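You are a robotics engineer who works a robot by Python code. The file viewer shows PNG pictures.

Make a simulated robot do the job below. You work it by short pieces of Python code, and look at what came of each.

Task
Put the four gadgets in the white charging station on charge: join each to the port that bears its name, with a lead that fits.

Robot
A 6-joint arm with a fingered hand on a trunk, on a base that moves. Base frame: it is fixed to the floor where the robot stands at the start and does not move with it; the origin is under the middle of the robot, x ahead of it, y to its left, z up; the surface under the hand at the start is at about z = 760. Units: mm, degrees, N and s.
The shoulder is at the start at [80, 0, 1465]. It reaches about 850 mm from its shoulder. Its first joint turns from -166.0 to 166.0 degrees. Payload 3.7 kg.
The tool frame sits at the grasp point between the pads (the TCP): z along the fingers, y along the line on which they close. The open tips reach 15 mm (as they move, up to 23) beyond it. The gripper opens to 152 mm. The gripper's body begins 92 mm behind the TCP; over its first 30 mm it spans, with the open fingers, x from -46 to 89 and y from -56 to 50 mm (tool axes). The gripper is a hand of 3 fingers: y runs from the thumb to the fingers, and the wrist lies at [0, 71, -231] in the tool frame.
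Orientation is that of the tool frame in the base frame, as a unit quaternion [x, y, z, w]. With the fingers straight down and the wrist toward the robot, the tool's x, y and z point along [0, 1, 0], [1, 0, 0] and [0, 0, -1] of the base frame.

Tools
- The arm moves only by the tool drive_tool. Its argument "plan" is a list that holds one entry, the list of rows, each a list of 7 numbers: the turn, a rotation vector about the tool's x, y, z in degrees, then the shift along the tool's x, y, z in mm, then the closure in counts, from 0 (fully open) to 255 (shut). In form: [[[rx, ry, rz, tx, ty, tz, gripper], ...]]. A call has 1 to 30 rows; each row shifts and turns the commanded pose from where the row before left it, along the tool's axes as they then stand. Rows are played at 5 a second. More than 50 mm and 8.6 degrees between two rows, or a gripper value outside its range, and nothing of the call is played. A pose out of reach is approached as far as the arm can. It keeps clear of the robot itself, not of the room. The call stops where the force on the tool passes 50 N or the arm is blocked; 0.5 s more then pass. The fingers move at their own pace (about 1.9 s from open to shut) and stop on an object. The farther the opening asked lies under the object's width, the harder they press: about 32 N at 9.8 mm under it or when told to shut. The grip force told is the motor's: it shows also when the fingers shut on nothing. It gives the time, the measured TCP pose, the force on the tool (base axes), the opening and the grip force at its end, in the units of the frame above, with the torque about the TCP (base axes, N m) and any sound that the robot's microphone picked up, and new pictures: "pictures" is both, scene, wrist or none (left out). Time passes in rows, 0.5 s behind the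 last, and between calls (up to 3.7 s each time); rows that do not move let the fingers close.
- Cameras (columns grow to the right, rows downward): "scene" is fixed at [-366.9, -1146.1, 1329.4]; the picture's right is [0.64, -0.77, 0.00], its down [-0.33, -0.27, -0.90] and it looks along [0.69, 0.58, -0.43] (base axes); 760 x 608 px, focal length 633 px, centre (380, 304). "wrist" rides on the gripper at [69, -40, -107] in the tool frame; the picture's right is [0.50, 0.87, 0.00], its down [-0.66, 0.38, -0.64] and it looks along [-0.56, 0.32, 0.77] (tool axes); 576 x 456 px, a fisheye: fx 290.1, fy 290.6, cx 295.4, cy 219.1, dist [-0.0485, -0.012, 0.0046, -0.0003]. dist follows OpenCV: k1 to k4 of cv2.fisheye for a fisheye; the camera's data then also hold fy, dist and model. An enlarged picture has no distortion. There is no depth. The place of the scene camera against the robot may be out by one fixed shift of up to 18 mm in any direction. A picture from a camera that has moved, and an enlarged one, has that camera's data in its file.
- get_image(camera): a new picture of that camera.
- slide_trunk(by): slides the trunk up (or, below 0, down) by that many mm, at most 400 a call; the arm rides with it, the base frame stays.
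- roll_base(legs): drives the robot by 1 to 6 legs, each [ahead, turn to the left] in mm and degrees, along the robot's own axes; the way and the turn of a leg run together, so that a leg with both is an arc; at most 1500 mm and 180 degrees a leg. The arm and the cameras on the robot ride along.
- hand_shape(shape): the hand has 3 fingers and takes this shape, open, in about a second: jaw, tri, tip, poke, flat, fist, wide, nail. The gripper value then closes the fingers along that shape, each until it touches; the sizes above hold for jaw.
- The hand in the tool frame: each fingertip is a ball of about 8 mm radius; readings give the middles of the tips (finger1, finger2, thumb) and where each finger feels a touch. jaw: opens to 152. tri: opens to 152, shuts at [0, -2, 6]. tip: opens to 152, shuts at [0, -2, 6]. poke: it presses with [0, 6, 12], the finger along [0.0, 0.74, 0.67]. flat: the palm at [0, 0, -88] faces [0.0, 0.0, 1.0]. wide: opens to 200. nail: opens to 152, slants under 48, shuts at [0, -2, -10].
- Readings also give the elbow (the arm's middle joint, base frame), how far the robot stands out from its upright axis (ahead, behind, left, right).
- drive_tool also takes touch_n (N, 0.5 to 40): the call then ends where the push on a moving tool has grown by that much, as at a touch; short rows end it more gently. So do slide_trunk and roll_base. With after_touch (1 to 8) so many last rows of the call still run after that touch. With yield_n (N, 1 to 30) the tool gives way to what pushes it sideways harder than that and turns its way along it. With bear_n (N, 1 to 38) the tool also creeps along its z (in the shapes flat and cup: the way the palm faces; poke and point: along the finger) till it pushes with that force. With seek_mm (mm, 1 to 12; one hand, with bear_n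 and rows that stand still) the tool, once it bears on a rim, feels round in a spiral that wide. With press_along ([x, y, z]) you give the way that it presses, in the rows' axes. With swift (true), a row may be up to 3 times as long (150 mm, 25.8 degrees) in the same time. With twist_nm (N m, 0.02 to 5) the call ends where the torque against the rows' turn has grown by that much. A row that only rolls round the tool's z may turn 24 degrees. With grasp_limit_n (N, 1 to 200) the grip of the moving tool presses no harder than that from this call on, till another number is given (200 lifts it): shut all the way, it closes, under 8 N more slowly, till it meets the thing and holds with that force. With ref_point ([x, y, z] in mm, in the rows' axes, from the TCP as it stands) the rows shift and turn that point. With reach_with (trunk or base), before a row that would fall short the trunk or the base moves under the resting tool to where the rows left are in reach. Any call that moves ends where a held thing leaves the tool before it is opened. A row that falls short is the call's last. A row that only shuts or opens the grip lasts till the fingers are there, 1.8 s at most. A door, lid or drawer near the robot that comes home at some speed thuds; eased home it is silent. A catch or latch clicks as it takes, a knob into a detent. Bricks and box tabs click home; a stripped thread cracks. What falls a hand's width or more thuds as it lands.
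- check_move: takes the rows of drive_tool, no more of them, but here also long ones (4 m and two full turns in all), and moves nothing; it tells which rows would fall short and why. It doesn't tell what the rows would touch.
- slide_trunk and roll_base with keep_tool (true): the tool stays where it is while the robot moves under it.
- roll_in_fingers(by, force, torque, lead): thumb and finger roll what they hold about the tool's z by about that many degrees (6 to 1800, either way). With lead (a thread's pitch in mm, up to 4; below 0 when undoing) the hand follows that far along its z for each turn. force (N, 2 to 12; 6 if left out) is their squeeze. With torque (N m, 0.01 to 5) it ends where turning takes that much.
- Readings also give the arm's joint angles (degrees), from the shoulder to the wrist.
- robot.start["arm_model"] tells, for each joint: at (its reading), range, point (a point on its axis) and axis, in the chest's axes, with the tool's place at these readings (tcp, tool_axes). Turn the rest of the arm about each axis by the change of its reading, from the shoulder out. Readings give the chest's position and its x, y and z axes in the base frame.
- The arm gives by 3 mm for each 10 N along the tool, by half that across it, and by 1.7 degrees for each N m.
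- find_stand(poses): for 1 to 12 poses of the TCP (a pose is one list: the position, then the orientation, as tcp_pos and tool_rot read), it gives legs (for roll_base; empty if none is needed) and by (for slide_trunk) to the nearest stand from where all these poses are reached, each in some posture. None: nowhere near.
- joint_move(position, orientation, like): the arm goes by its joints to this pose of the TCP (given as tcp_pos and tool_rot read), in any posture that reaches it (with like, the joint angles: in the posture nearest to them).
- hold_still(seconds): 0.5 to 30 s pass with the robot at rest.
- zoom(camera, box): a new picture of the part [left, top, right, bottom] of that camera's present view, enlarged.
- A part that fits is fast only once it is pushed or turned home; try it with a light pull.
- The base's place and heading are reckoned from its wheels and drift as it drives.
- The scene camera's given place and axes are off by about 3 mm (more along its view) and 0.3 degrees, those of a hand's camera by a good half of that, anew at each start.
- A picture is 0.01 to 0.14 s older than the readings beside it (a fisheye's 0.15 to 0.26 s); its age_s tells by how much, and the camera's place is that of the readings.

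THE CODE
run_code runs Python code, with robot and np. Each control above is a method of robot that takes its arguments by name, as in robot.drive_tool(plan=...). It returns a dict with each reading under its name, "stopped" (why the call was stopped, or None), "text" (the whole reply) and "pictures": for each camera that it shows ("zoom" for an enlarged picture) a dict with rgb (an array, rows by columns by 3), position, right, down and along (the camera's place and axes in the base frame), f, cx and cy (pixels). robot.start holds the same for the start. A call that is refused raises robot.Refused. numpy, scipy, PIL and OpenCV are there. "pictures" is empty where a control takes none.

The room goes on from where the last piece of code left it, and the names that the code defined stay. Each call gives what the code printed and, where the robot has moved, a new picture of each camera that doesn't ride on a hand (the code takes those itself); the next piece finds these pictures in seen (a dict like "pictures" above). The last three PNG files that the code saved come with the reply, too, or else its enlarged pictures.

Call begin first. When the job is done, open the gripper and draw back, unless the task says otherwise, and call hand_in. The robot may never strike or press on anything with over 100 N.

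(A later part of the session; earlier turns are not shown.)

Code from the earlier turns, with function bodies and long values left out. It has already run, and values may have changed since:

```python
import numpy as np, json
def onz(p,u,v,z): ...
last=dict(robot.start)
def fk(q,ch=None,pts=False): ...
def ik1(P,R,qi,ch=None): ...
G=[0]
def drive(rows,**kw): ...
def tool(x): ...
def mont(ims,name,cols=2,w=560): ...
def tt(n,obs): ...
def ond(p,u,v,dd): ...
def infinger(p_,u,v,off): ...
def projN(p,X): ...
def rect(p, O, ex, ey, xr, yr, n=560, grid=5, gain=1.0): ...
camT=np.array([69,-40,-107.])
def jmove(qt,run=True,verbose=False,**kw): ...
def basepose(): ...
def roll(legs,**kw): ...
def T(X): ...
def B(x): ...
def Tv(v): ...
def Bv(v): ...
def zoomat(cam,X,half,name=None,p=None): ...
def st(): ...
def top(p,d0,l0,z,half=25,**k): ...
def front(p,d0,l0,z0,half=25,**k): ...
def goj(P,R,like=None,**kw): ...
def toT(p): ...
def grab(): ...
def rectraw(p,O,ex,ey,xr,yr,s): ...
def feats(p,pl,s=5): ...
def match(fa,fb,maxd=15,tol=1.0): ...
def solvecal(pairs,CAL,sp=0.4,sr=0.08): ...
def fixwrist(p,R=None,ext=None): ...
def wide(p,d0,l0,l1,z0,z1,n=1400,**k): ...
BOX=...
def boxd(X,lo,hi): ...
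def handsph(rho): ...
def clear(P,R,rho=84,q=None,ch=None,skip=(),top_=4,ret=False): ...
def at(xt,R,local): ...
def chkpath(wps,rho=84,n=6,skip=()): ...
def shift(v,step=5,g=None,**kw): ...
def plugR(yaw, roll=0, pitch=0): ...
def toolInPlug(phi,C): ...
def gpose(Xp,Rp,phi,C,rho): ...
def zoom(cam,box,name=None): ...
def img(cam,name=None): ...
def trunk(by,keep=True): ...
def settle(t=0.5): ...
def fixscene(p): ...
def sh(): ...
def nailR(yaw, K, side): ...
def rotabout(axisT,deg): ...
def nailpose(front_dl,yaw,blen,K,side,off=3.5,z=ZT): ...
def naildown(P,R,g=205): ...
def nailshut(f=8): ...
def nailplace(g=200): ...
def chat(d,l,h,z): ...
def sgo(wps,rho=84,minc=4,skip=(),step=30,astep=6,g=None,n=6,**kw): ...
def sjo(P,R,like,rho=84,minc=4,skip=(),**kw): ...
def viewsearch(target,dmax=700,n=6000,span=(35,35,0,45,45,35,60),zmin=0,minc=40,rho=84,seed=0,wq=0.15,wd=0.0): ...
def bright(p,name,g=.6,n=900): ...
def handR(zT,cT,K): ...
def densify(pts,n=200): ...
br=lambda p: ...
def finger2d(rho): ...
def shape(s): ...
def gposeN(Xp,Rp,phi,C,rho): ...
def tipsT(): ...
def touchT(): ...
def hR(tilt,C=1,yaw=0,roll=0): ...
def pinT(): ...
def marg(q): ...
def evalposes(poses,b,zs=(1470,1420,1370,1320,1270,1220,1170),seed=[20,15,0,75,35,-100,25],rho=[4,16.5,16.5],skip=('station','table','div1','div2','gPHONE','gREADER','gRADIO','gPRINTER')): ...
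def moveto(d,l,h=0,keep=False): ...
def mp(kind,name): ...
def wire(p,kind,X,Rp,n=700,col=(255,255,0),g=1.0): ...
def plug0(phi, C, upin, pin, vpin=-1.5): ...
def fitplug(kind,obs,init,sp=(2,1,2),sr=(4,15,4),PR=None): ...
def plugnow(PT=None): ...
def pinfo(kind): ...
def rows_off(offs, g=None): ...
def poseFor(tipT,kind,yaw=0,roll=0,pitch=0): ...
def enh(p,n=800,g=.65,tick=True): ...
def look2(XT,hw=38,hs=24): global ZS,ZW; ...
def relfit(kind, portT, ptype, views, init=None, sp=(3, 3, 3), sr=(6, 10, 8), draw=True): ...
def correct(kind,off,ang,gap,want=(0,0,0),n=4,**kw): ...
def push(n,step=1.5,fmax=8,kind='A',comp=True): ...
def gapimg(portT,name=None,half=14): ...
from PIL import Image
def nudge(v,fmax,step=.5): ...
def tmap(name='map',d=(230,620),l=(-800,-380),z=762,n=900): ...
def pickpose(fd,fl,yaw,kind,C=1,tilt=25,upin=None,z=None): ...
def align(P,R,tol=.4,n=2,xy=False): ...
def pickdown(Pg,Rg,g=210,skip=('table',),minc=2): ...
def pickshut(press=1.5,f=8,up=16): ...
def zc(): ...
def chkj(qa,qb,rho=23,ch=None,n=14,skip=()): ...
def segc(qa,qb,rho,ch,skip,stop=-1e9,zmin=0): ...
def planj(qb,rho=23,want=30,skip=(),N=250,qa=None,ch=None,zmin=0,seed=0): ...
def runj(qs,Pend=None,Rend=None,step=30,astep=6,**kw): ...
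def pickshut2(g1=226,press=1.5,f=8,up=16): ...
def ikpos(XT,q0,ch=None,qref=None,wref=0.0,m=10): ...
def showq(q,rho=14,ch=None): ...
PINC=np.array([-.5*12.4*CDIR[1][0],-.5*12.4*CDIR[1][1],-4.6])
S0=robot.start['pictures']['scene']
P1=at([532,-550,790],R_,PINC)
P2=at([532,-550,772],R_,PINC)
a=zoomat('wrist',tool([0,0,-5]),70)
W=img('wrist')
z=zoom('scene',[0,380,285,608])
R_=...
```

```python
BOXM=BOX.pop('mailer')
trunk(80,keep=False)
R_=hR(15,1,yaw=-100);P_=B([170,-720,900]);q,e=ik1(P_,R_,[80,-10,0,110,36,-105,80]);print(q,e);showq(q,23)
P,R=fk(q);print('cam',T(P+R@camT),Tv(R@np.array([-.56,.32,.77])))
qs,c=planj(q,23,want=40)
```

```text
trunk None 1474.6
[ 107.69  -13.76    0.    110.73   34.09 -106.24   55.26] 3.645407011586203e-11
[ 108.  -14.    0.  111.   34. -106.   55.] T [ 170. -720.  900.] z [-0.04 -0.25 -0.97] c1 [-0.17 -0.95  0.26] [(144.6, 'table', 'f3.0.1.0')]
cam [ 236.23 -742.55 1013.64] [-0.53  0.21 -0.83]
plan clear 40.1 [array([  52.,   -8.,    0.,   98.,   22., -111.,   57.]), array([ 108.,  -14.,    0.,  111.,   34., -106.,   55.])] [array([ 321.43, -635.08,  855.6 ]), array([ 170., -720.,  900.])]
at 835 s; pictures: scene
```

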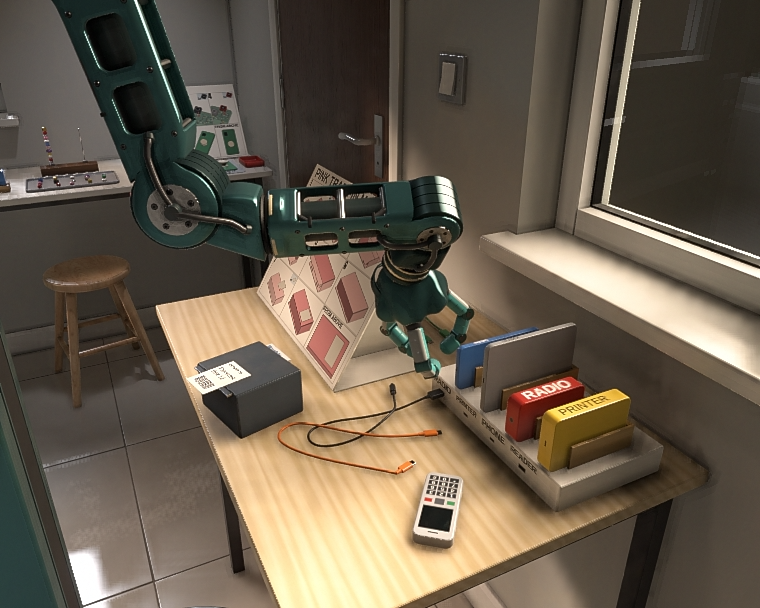

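```python
runj(qs,step=25,astep=5);G[0]=60;drive([[0,0,0,0,0,0,60]]*6);settle();st()
W=img('wrist');enh(W,1152).save('w.png')
```

```text
T [ 170.18 -718.5   899.9 ] zdir [-0.05 -0.26 -0.97] ydir [-0.94 -0.33  0.13] F [-0.05 -1.12 -0.4 ] w 113.8 gf 0.1 q [107.7, -13.9, 0.0, 111.2, 34.0, -106.3, 55.1]
at 845 s; pictures: scene, w.png
```

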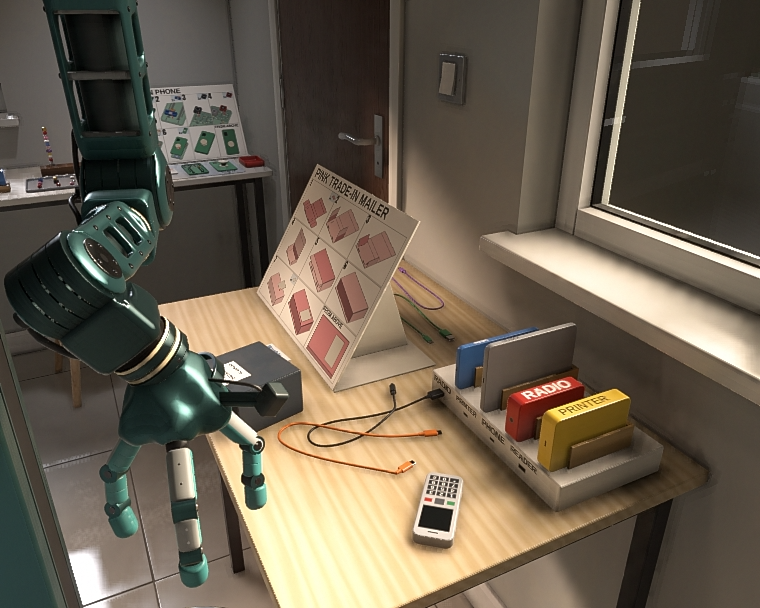

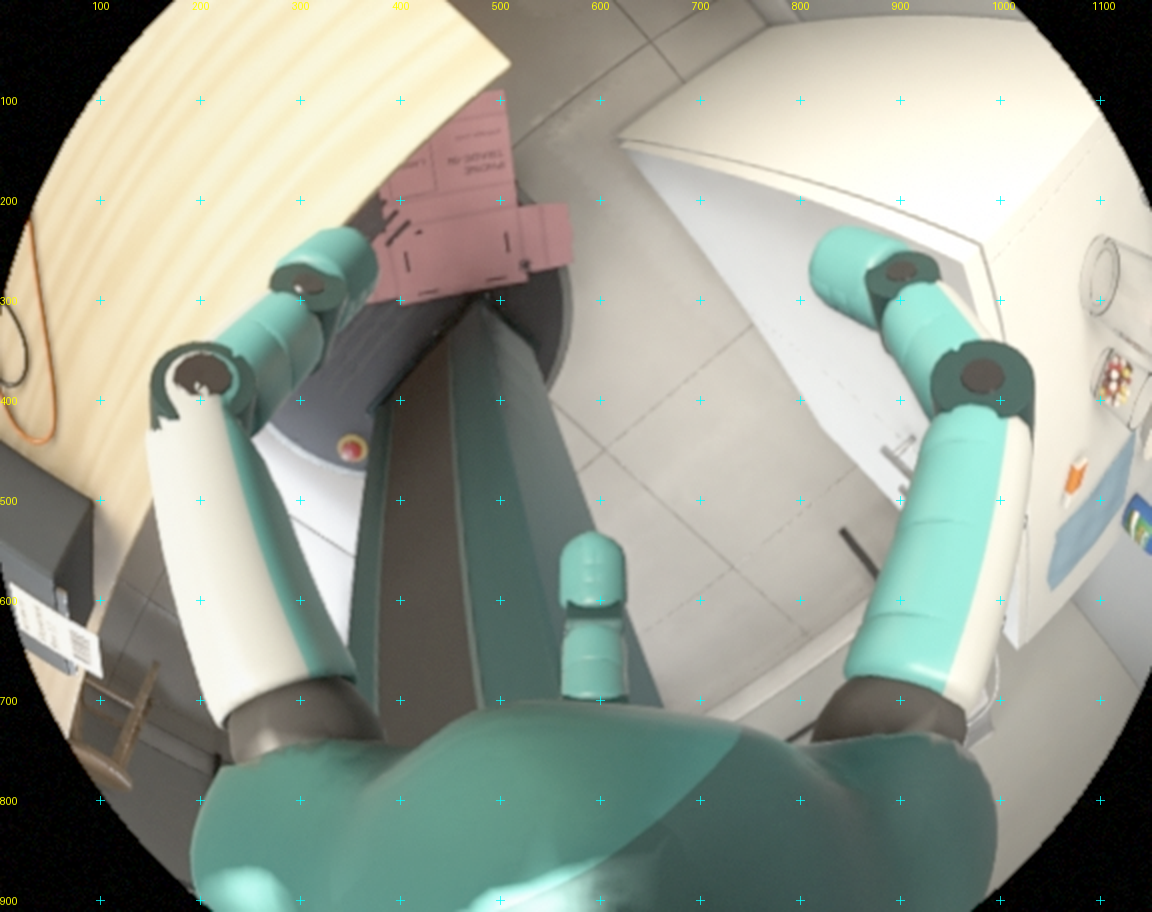

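```python
Z1=zoom('wrist',[150,20,320,190]);enh(Z1).save('z1.png')
shift([-110,20,0],step=20);settle();st()
W=img('wrist');Z2=zoomat('wrist',B([200,-680,250]),95,None,W);enh(Z2).save('z2.png');enh(W,1152).save('w.png')
```

```text
STOP: None ['row 5 (row 5: joint 5 at its end (1 is at the shoulder); short by 20.0 mm and 0.0 degrees)']
T [  98.08 -707.03  896.7 ] zdir [-0.05 -0.26 -0.97] ydir [-0.94 -0.33  0.13] F [-0.05 -0.13 -0.1 ] w 113.8 gf 0.1 q [125.5, -10.5, 0.0, 107.6, 30.4, -115.7, 39.2]
at 846 s; pictures: scene, z1.png, z2.png, w.png
```

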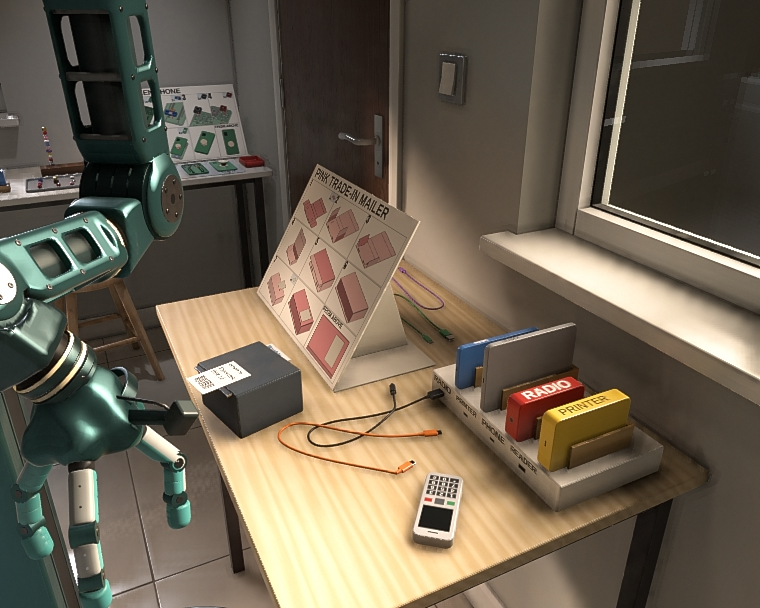

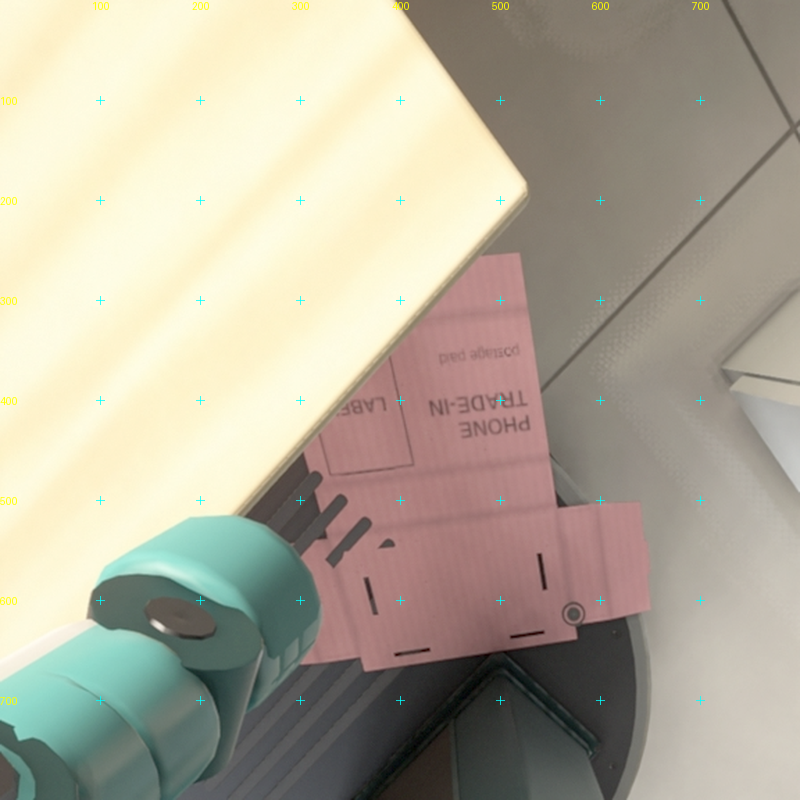

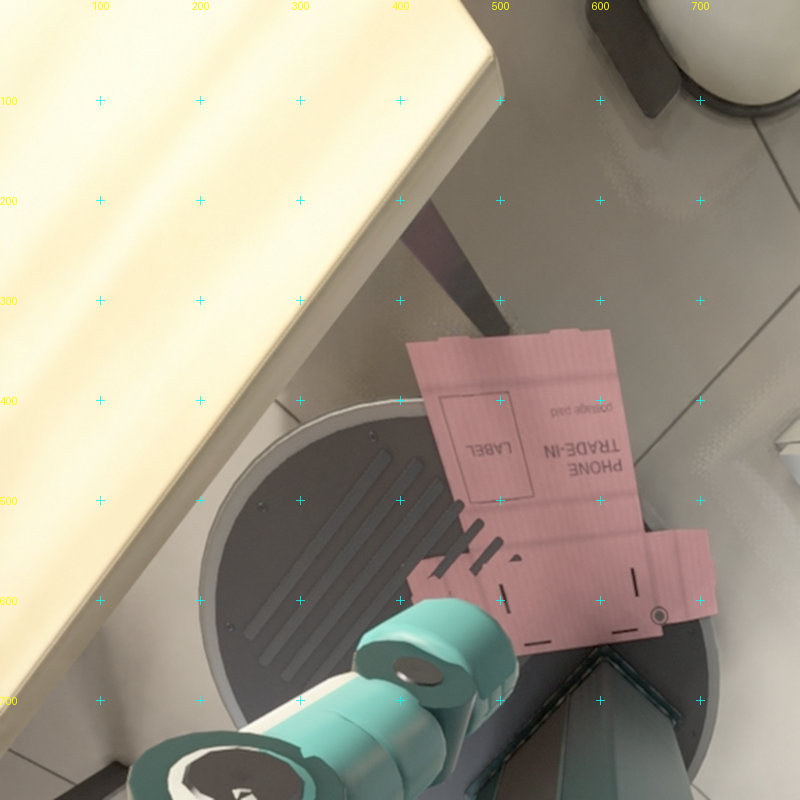

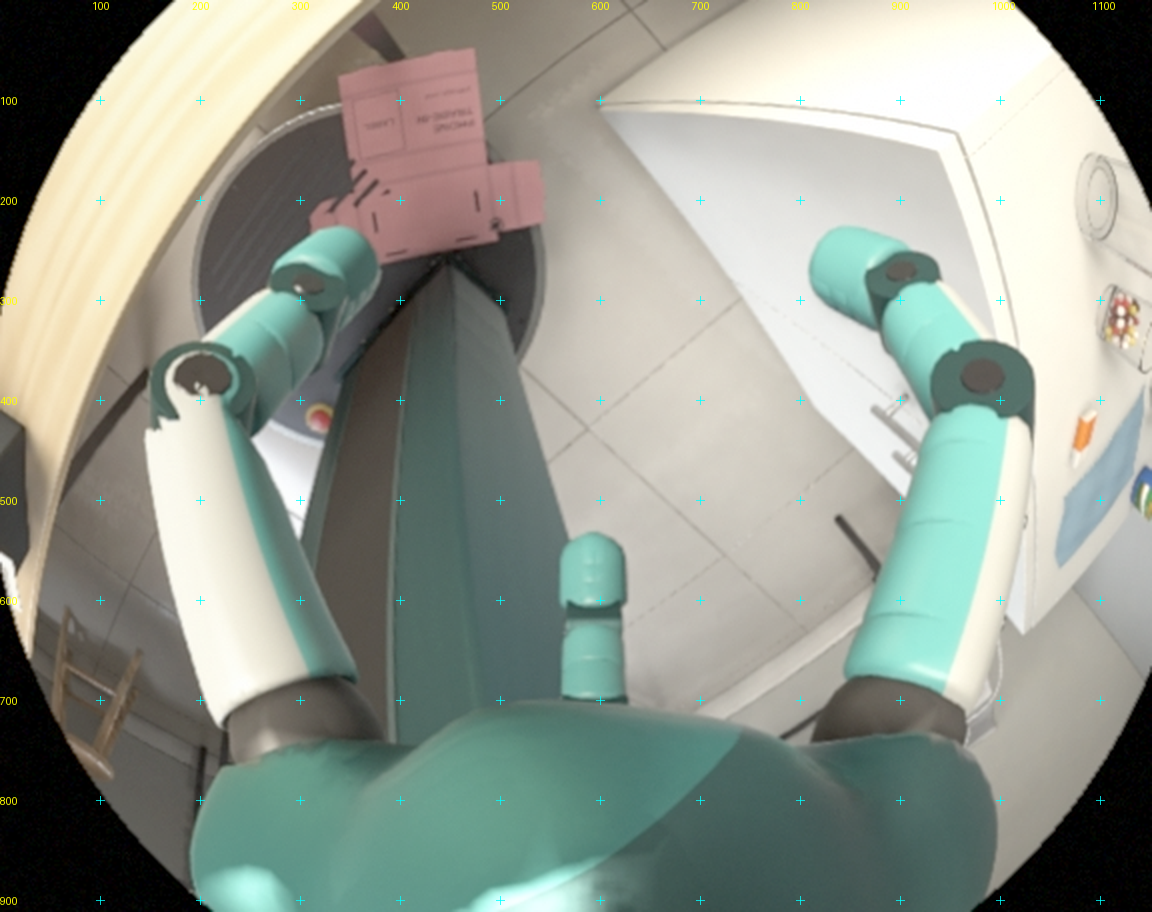

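```python
k1=Z1['rgb'].shape[1]/800;k2=Z2['rgb'].shape[1]/800
for n,a,b in (('lidR',(520,253),(611,330)),('flapF',(639,502),(708,529)),('flapN',(651,609),(717,612)),('baseR',(577,638),(663,636)),('screw',(573,613),(659,616)),('slot',(412,652),(538,643))):
    tt(n,[(Z1,a[0]*k1,a[1]*k1),(Z2,b[0]*k2,b[1]*k2)])
for z_ in (230,260,290):
    c=[onz(Z2,u*k2,v*k2,z_) for u,v in ((405,343),(611,330),(663,636),(717,612),(708,529))]
    print(z_,'lid width',np.linalg.norm(c[0]-c[1]).round(1),'len',np.linalg.norm(c[1]-c[2]).round(1),[T(x)[:2] for x in c])
    r=np.array([T(onz(Z2,u*k2,v*k2,z_))[:2] for u,v in ((200,590),(250,470),(400,399),(718,670),(230,715))]);print('  rim radii',np.linalg.norm(r-np.array(basepose()[:2]),axis=1))
print([k for k in robot.start if k not in last]);print(robot.start['text'][:3000])
```

```text
lidR [ 221.1  -820.88  240.46] [0.31, 0.31]
flapF [  42.29 -774.79  239.34] [0.63, 0.63]
flapN [ -21.38 -724.12  262.44] [0.2, 0.2]
baseR [  -4.71 -658.61  230.21] [0.34, 0.34]
screw [  15.59 -672.    237.97] [0.36, 0.36]
slot [  89.42 -554.72  247.92] [0.15, 0.15]
230 lid width 183.1 len 279.7 [array([ 329.92, -674.66]), array([ 221.79, -822.42]), array([  -4.71, -658.25]), array([ -29.44, -723.63]), array([  40.67, -775.95])]
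  rim radii [266.34 262.85 263.66 268.86 268.85]
260 lid width 176.1 len 269.0 [array([ 323.68, -676.8 ]), array([ 219.67, -818.91]), array([   1.82, -661.02]), array([ -21.96, -723.9 ]), array([  45.47, -774.22])]
  rim radii [254.51 256.06 261.55 264.25 252.5 ]
290 lid width 169.1 len 258.4 [array([ 317.43, -678.93]), array([ 217.55, -815.4 ]), array([   8.36, -663.78]), array([ -14.48, -724.17]), array([  50.27, -772.49])]
  rim radii [243.1  249.64 259.59 259.91 236.43]
['arm_model']
clock: 0.0
tcp_pos: [360.7, -478.1, 1122.7]
tool_rot: [0.707, 0.707, 0.0, -0.001]
wrist_force: [0.1, -0.3, 0.2]
wrist_torque: [-0.02, 0.01, 0.01]
grip_width: 151.6
grip_force: 0.0
shape: jaw
fingertips: [[72.3, 41.8, 6.1], [-73.4, 42.1, 6.0], [0.2, -83.5, 6.2]]
joint angles: [53.7, 68.8, 0.0, 24.6, -34.9, -115.2, -62.7]
elbow: [277.5, -268.4, 1373.9]
trunk travel left (down, up): [-825.0, 15.0]
robot x, y, heading: [-1.4, 0.4, -0.2]
stands out: [492.0, 268.0, 304.0, 564.0]
chest position: [0.3, -0.5, 1464.2]
chest axes: [[1.0, 0.0, 0.0], [0.0, 1.0, 0.0002], [0.0, -0.0002, 1.0]]
at 846 s; pictures: none, as the robot has not moved
```

```python
G[0]=212;drive([[0,0,0,0,0,0,212]]*6)
Pg,Rg=pickpose(541,-553,-20,'C',tilt=20,upin=-14.5)
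q,e=ik1(Pg+[0,0,40],Rg,[24,5,0,80,32,-100,45],chat(*basepose(),1400));print(q,e)
qs,c=planj(q,23,want=25,N=500)
```

```text
[ 22.     2.88   0.    87.84  33.82 -93.85  53.52] 4.590629529093888e-13
plan clear 20.0 [array([ 22.,   3.,   0.,  88.,  34., -94.,  54.])] [array([ 534.31, -550.08,  875.  ])]
at 849 s; pictures: scene
```

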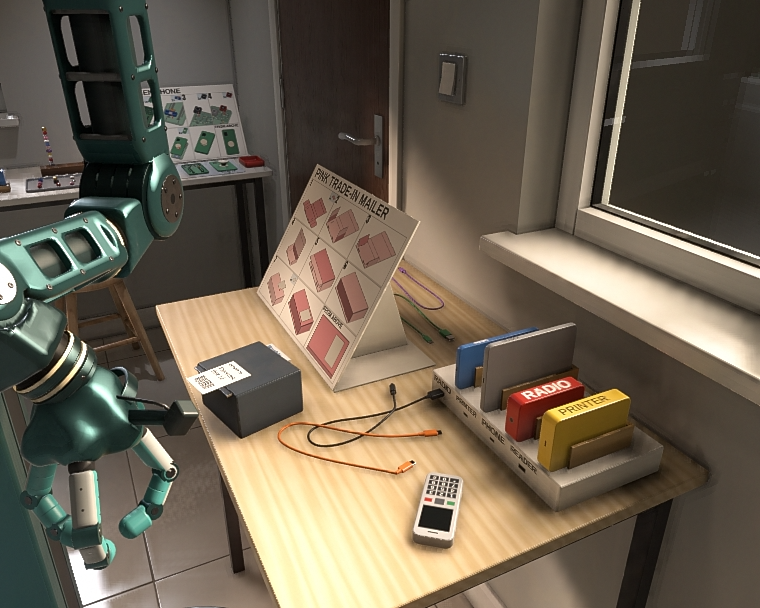

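```python
runj(qs,step=25,astep=5);st()
sgo([(Pg+[0,0,45],Rg)],rho=21,step=15);settle()
def meas(d,l,half=25,zt=765,name='m',hw=60):
    W=img('wrist');z=zoomat('wrist',B([d,l,zt]),hw,None,W);a=top(z,d,l,zt,half);mont([a,W],name,w=700);return z
z=meas(535,-551)
```

```text
T [ 535.41 -554.14  873.2 ] zdir [ 0.32 -0.12 -0.94] ydir [ 0.14 -0.98  0.17] F [0.  0.  0.1] w 25.4 gf 0.1 q [22.4, 3.0, 0.0, 87.9, 33.7, -93.9, 53.7]
worst ((12.5, 'gREADER', 'f1.1.1.0'), array([ 535.22, -553.01,  850.63])) ikerr 0.0 q [ 22.08   6.34   0.    67.86  34.33 -80.06  44.38]
at 857 s; pictures: scene, m.png
```

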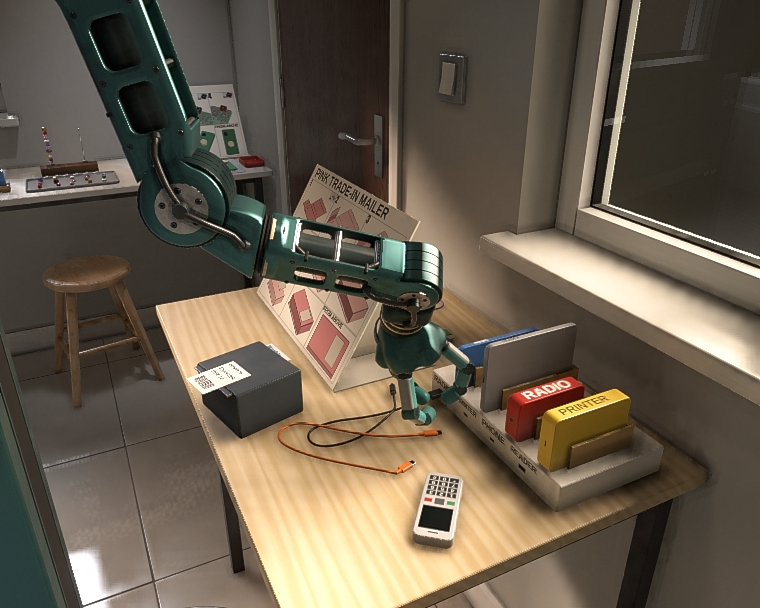

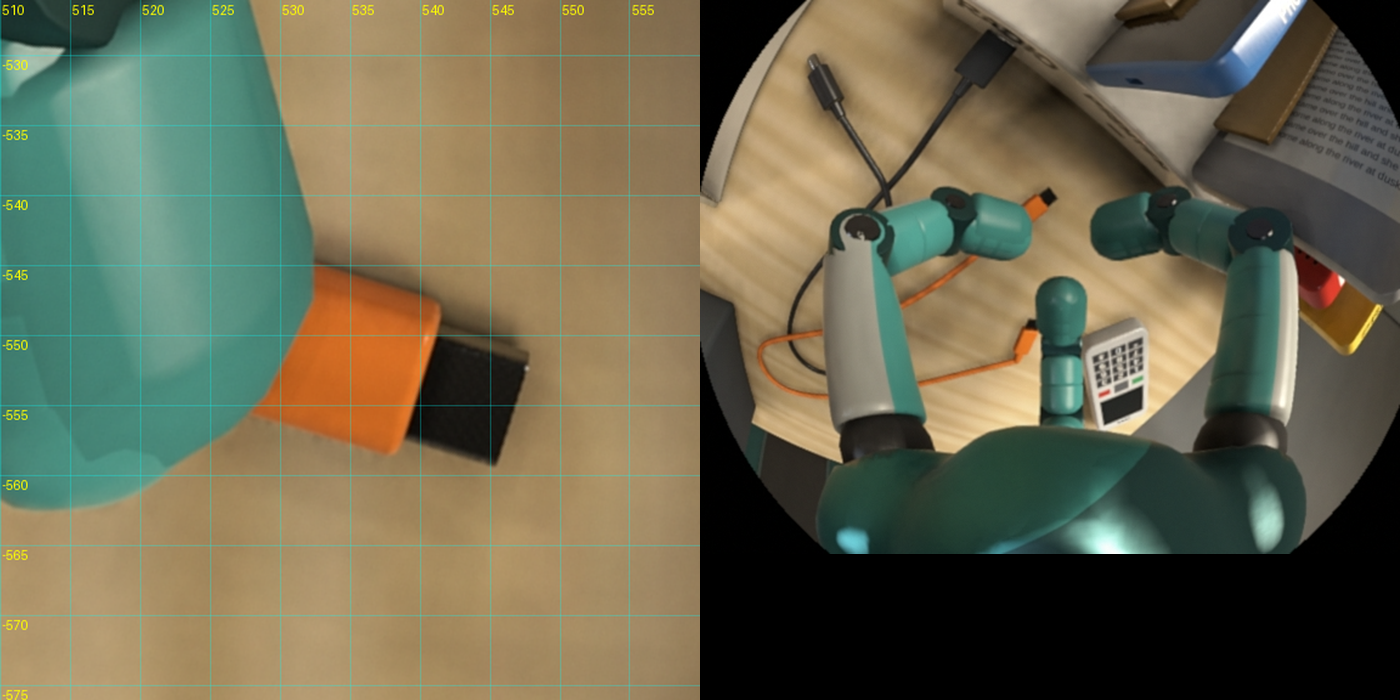

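```python
Pg,Rg=pickpose(539.7,-553.4,-17,'C',tilt=21,upin=-14.5)
a=pickdown(Pg,Rg,g=214);print(touchT())
b,c=pickshut2(up=14)
mont([enh(a),enh(b),enh(c),enh(zoomat('scene',tool([0,0,-5]),20))],'m',w=600);print(touchT())
```

```text
worst ((13.6, 'gREADER', 'f1.1.1.0'), array([ 534.92, -550.67,  801.69])) ikerr 0.0 q [ 22.75   9.57   0.    55.19  35.17 -73.45  35.35]
STOP: stopped in row 9: the force on the tool changed by as much as was asked; the commanded pose now lies on the row's line, as far along as the tool got []
T [ 533.33 -550.46  763.5 ] F [ 0.62 -0.12  0.63] w 24.9 gf 0.1 tips [[18.7, 11.9, -10.5], [-17.8, 10.0, -9.7], [-0.6, -20.0, -10.0]] touch [None, None, [-5.1, -23.8, -2.4]]
err [-0.15  1.03  2.86]
[None, None, array([ 523.09, -528.56,  759.81])]
STOP: stopped in row 3: the force on the tool changed by as much as was asked; the commanded pose now lies on the row's line, as far along as the tool got []
T [ 533.29 -550.37  763.1 ] F [0.05 0.38 0.65] w 17.4 gf 0.1 tips [[15.2, 7.6, -9.7], [-15.5, 7.7, -10.0], [0.1, -16.7, -10.6]] touch [None, None, [-5.4, -19.8, -2.5]]
T [ 533.8  -549.05  762.5 ] F [-0.33 -0.24  2.28] w 6.7 gf 3.8 tips [[5.1, 3.5, -12.0], [-12.6, 6.8, -9.6], [0.3, -12.4, -10.3]] touch [[-0.4, -0.5, -5.4], [-11.5, 1.1, -2.1], [-4.6, -8.2, -4.3]]
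T [ 535.3  -549.48  776.2 ] F [ 0.18  0.7  -0.01] w 6.3 gf 5.6 tips [[3.0, 2.9, -11.0], [-11.3, 6.5, -10.8], [0.3, -12.4, -10.3]] touch [[-1.1, -0.5, -5.9], [-9.0, -0.1, -4.3], [-4.5, -7.7, -5.0]]
[array([ 532.16, -548.63,  781.27]), array([ 525.54, -551.14,  777.39]), array([ 527.93, -542.63,  778.04])]
at 870 s; pictures: scene, m.png
```

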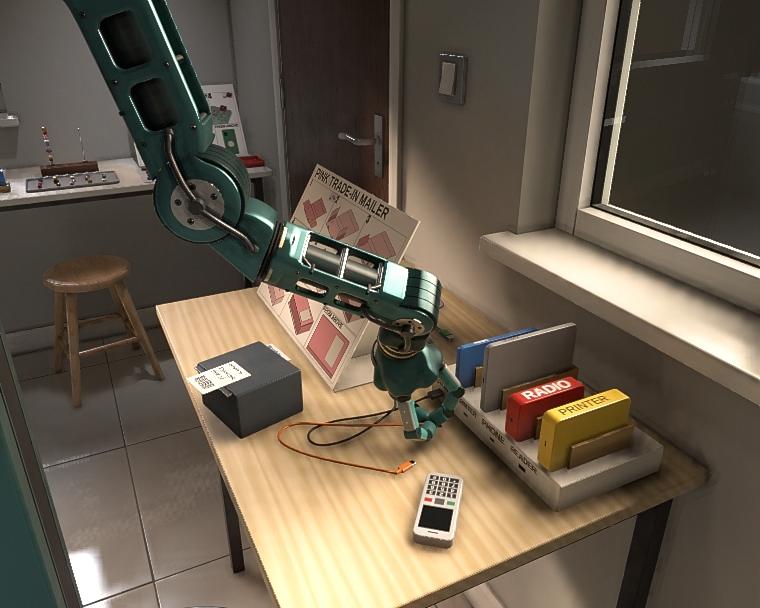

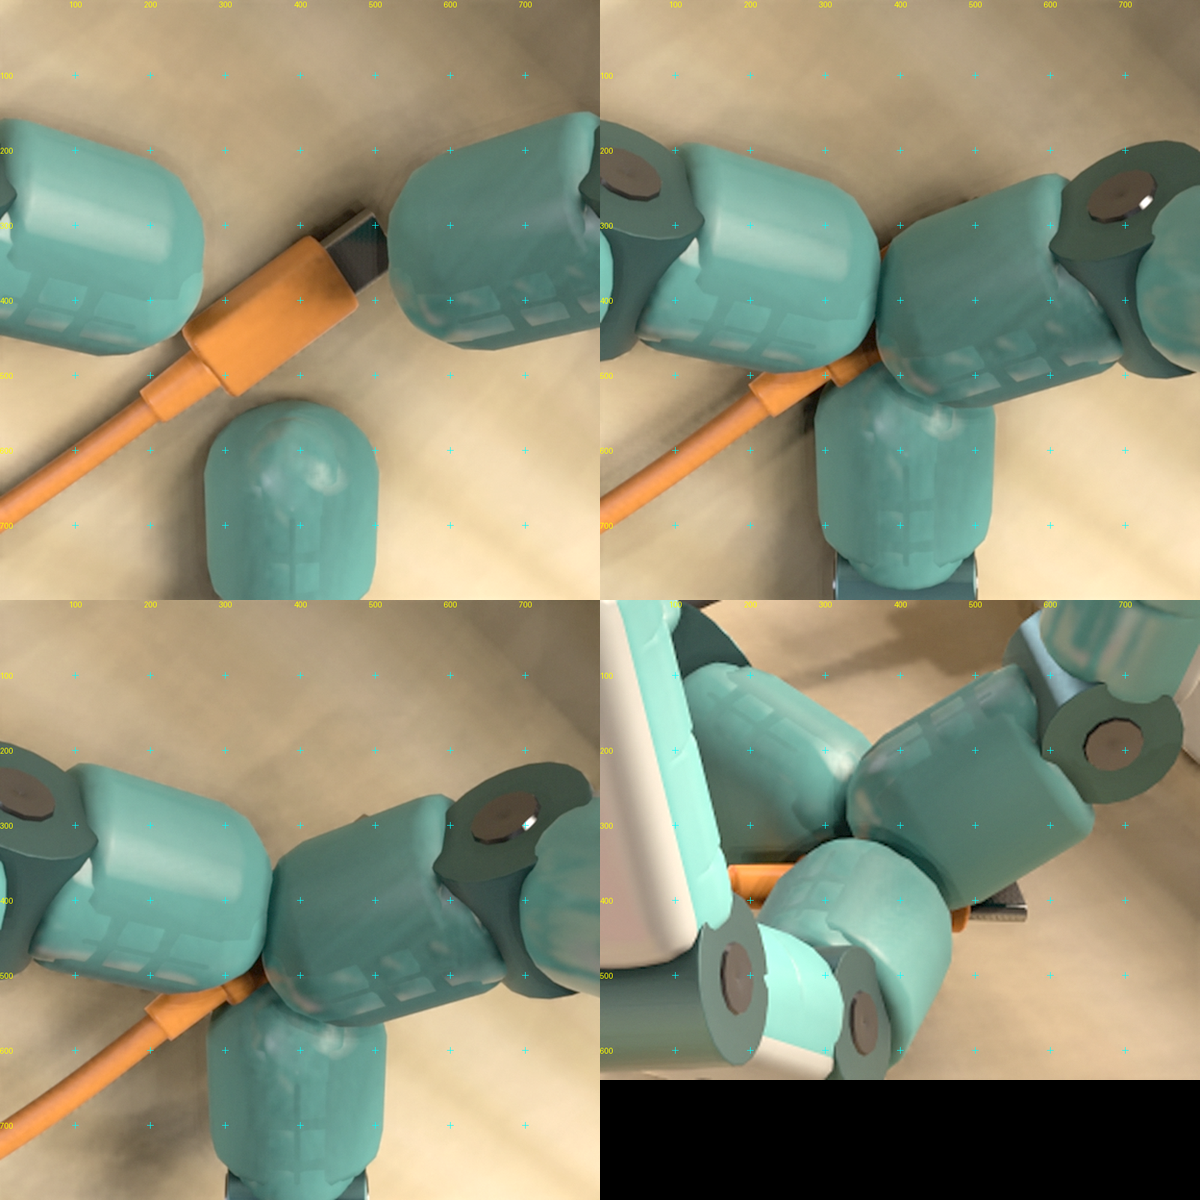

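```python
drive([[0,0,0,0,0,0,255]]*2,grasp_limit_n=10);settle();sh()
RH=[4,12.6,12.6]
for yw in (0,-8):
  for tl in (21,35,50,65,80):
    R_=hR(tl,yaw=yw);P_=at([616,-520.5,882],R_,PINC);s=''
    for zt in (1475,1420,1370):
        ch=chat(*basepose(),zt);q,e=ik1(P_,R_,[20,15,0,70,35,-100,40],ch);s+=' %d:%s'%(zt,'--' if e>1 else '%d'%marg(q))
    print(yw,tl,s,clear(P_,R_,RH,q,ch)[:3])
z=zoomat('scene',B([610,-520,875]),25);enh(z).save('z.png')
```

```text
T [ 535.3  -549.48  776.2 ] F [ 0.11 -0.34 -0.21] w 6.3 gf 6.9 tips [[3.0, 2.9, -11.0], [-11.5, 7.2, -11.1], [-0.4, -11.7, -10.3]] touch [[-2.3, 1.7, -5.8], [-8.7, -0.3, -5.2], [-3.9, -7.4, -4.6]]
0 21  1475:19 1420:9 1370:0 [(2.0, 'gPHONE', 'f2.0.0.0'), (5.9, 'gREADER', 'f2.1.1.0'), (43.7, 'div1', 'f2.0.0.0')]
0 35  1475:28 1420:18 1370:10 [(1.5, 'gPHONE', 'f2.0.0.0'), (10.4, 'gREADER', 'f2.1.0.7'), (43.1, 'div1', 'f2.0.0.0')]
0 50  1475:41 1420:32 1370:24 [(0.7, 'gPHONE', 'f2.0.0.0'), (12.2, 'gREADER', 'f2.1.0.7'), (41.8, 'div1', 'f2.0.0.3')]
0 65  1475:53 1420:46 1370:39 [(-0.3, 'gPHONE', 'f2.0.0.0'), (12.7, 'gREADER', 'f2.1.0.7'), (39.2, 'div1', 'f2.0.0.7')]
0 80  1475:52 1420:55 1370:51 [(-1.2, 'gPHONE', 'f2.0.0.0'), (11.7, 'gREADER', 'f2.1.0.7'), (35.5, 'div1', 'f2.0.1.0')]
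-8 21  1475:23 1420:13 1370:4 [(1.8, 'gPHONE', 'f2.0.0.0'), (14.4, 'gREADER', 'f2.1.1.0'), (43.6, 'div1', 'f3.0.0.0')]
-8 35  1475:34 1420:24 1370:15 [(1.2, 'gPHONE', 'f2.0.0.0'), (17.7, 'gREADER', 'f2.1.0.7'), (43.0, 'div1', 'f3.0.0.0')]
-8 50  1475:48 1420:39 1370:30 [(0.3, 'gPHONE', 'f2.0.0.0'), (20.1, 'gREADER', 'f2.1.0.7'), (41.6, 'div1', 'f3.0.0.3')]
-8 65  1475:63 1420:56 1370:44 [(-0.8, 'gPHONE', 'f2.0.0.0'), (20.4, 'gREADER', 'f2.1.0.3'), (38.9, 'div1', 'f3.0.0.7')]
-8 80  1475:56 1420:58 1370:53 [(-1.8, 'gPHONE', 'f2.0.0.0'), (19.4, 'gREADER', 'f2.1.0.7'), (35.3, 'div1', 'f3.0.1.0')]
at 871 s; pictures: scene, z.png
```

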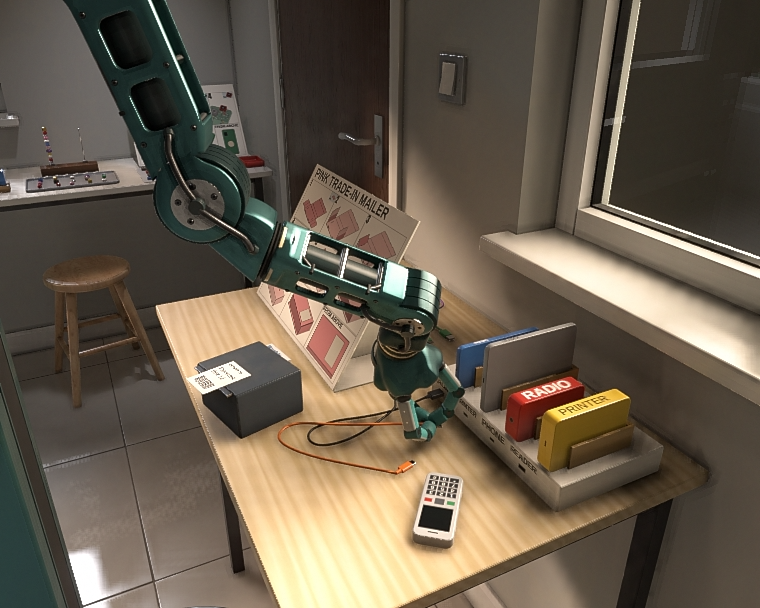

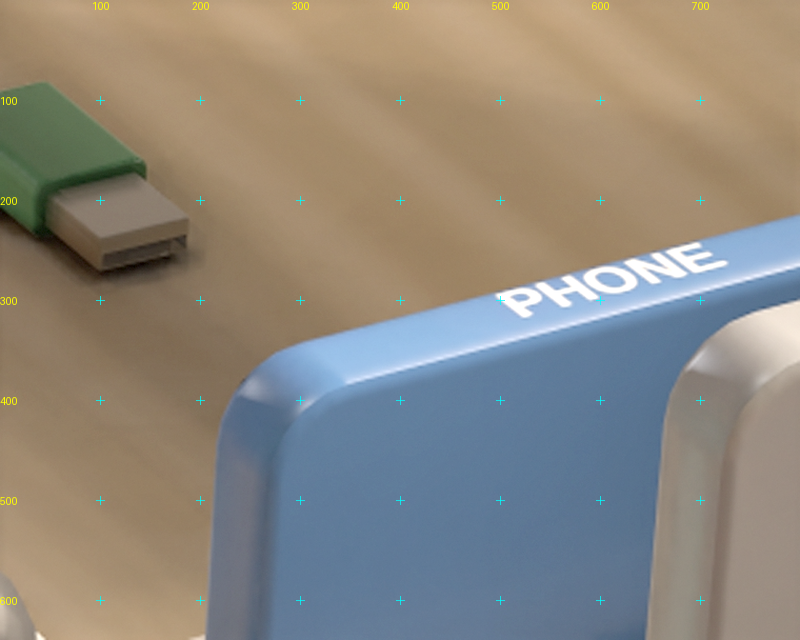

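```python
R_=hR(25,yaw=-6)
sgo([(at([520,-540,800],hR(22,yaw=-12),PINC),hR(22,yaw=-12)),(at([520,-520,897],R_,PINC),R_),(at([616,-520.5,893],R_,PINC),R_)],rho=RH,step=15,astep=3,skip=('table',))
align(at([616,-520.5,892],R_,PINC),R_);sh()
look2([618,-520.5,885],50,20)
```

```text
worst ((12.0, 'gPHONE', 'f2.0.0.0'), array([ 623.52, -521.29,  891.45])) ikerr 0.0 q [ 15.25  15.59   0.    73.35  33.75 -92.13  43.9 ]
T [ 624.87 -521.75  891.8 ] F [ 0.14 -0.15 -0.2 ] w 6.3 gf 6.8 tips [[3.0, 2.9, -11.0], [-11.5, 7.2, -11.1], [-0.4, -11.7, -10.3]] touch [[-1.4, 0.1, -6.1], [-9.2, 0.4, -5.0], [-4.3, -7.1, -4.6]]
at 878 s; pictures: scene, zw.png, zs.png
```

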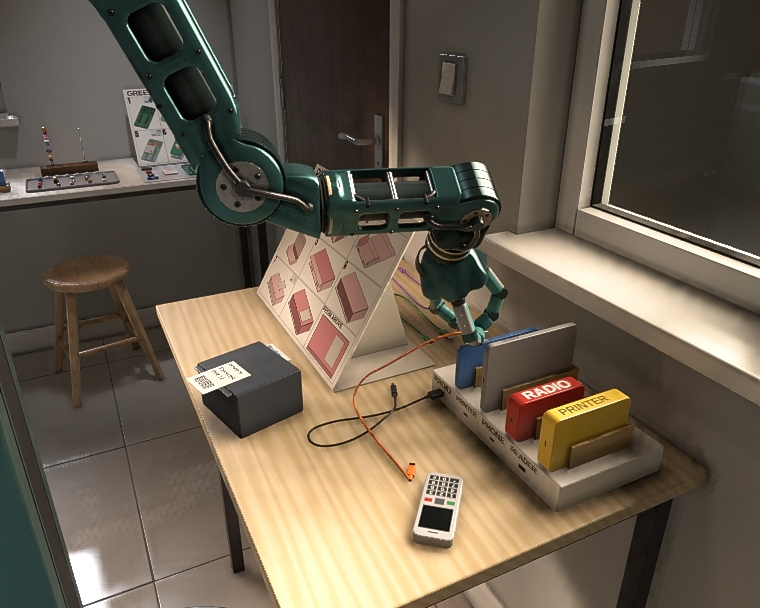

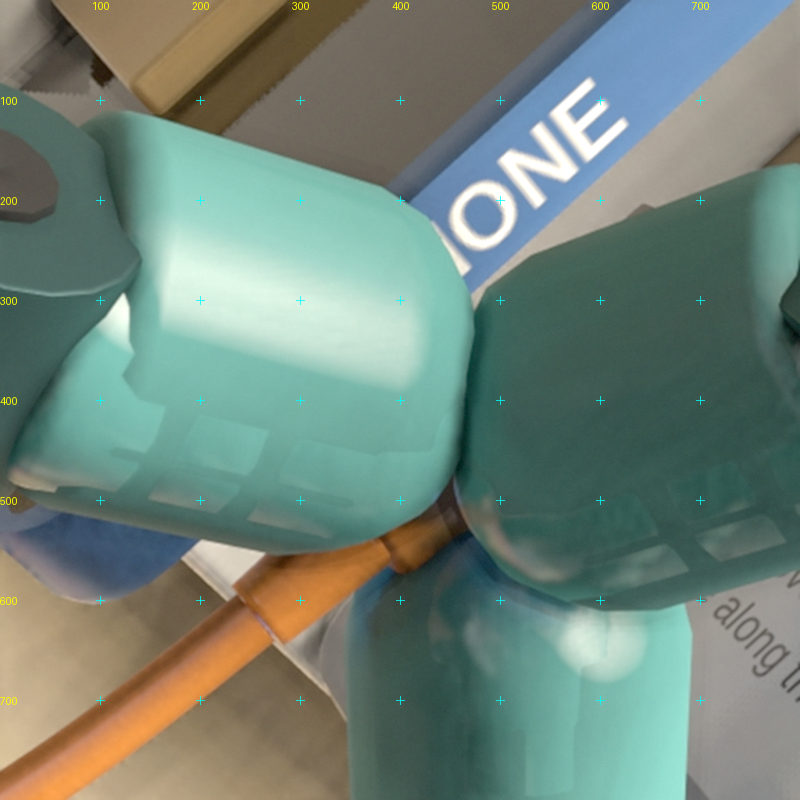

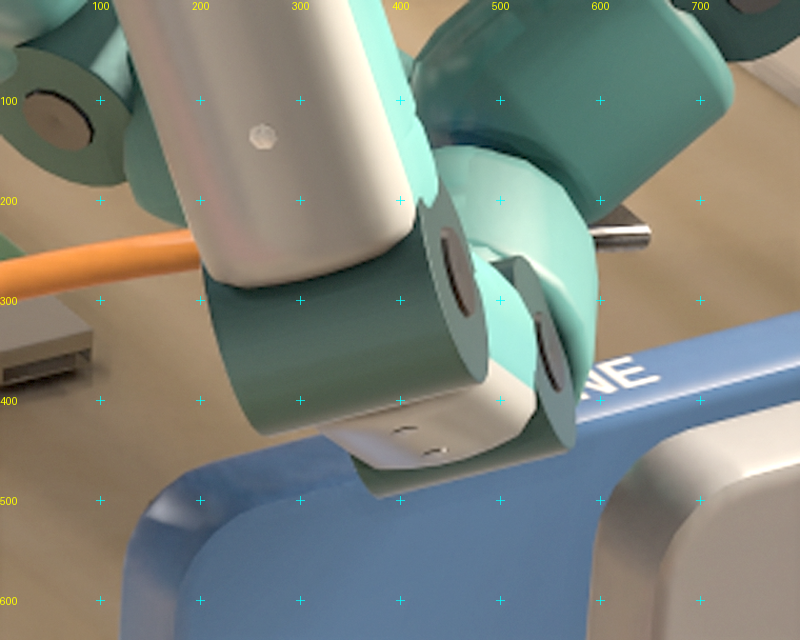

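```python
a=top(ZW,625,-520,878,30)
shift([0,0,-14],step=1,touch_n=1.2);settle();sh();print('pinch',T(tool(PINC)),touchT())
look2([618,-520.5,880],50,20);mont([a,top(ZW,625,-520,878,30)],'m',w=600)
```

```text
T [ 624.36 -522.09  877.8 ] F [ 0.11  0.1  -0.07] w 6.3 gf 7.0 tips [[4.9, 4.0, -11.5], [-11.5, 7.2, -11.1], [-0.4, -11.7, -10.3]] touch [[0.1, 1.0, -5.0], [-8.7, -0.1, -4.9], [-4.1, -6.6, -4.9]]
pinch [ 616.83 -521.36  879.34] [array([ 622.7 , -522.74,  882.58]), array([ 615.04, -525.47,  879.03]), array([ 616.47, -517.64,  879.34])]
at 882 s; pictures: scene, zw.png, zs.png, m.png
```

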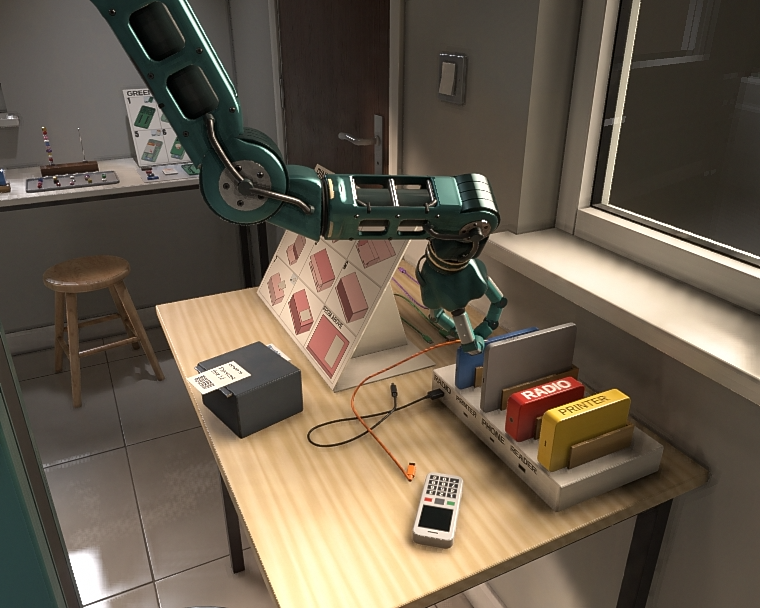

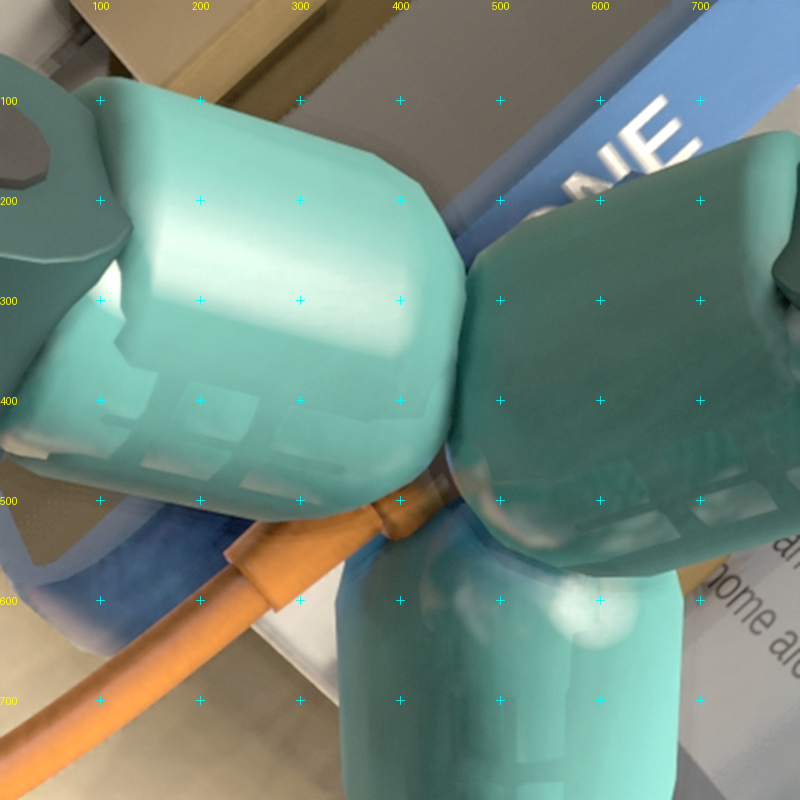

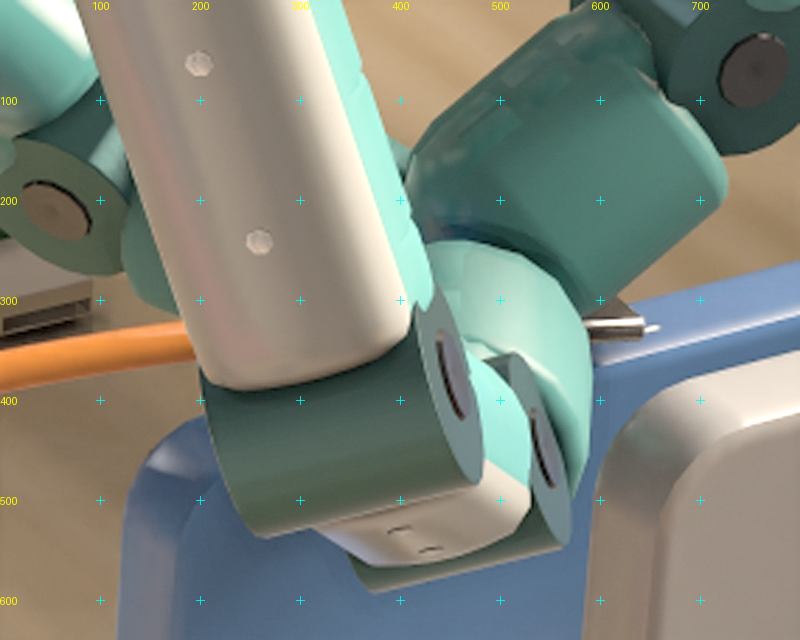

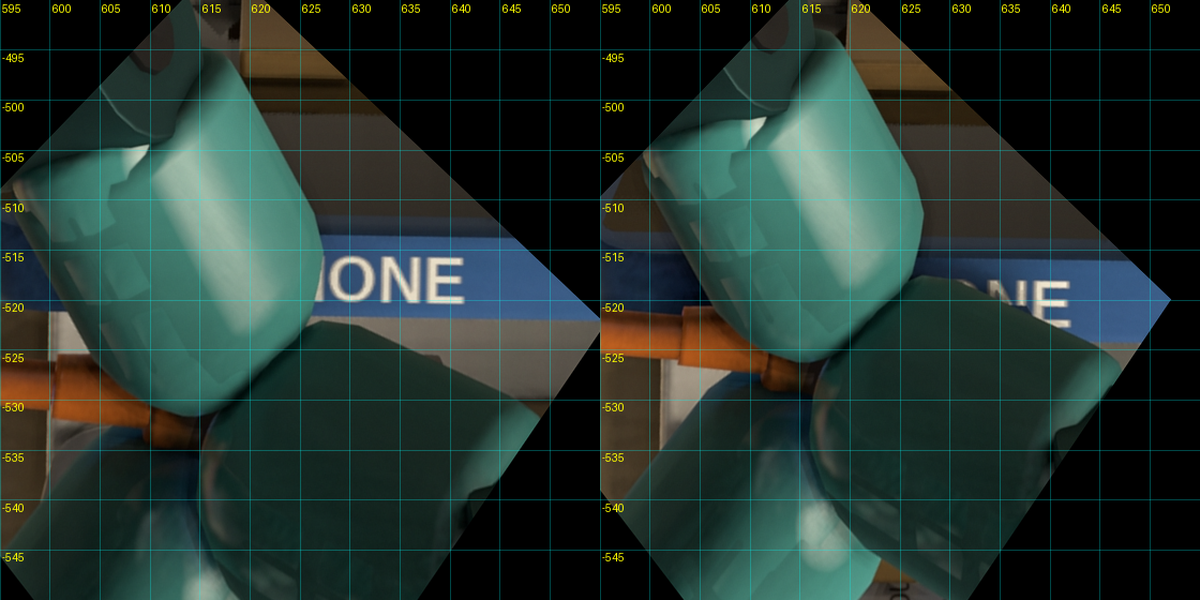

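```python
shift([0,.8,0],step=.8);shift([0,0,-7],step=.7,touch_n=1.2);settle();sh();print('pinch',T(tool(PINC)),touchT())
look2([618,-520.5,878],50,20)
```

```text
STOP: stopped in row 5: the force on the tool changed by as much as was asked; the commanded pose now lies on the row's line, as far along as the tool got []
T [ 624.52 -521.47  877.5 ] F [ 0.34 -0.02  0.83] w 6.3 gf 7.2 tips [[3.3, 2.8, -12.1], [-11.5, 7.2, -11.1], [-0.4, -11.7, -10.3]] touch [[-0.8, -0.5, -5.6], [-8.7, -0.6, -4.9], [-3.7, -7.1, -5.3]]
pinch [ 616.99 -520.74  879.04] [array([ 621.31, -521.12,  882.17]), array([ 615.02, -524.39,  878.63]), array([ 616.61, -516.38,  879.44])]
at 885 s; pictures: scene, zw.png, zs.png
```

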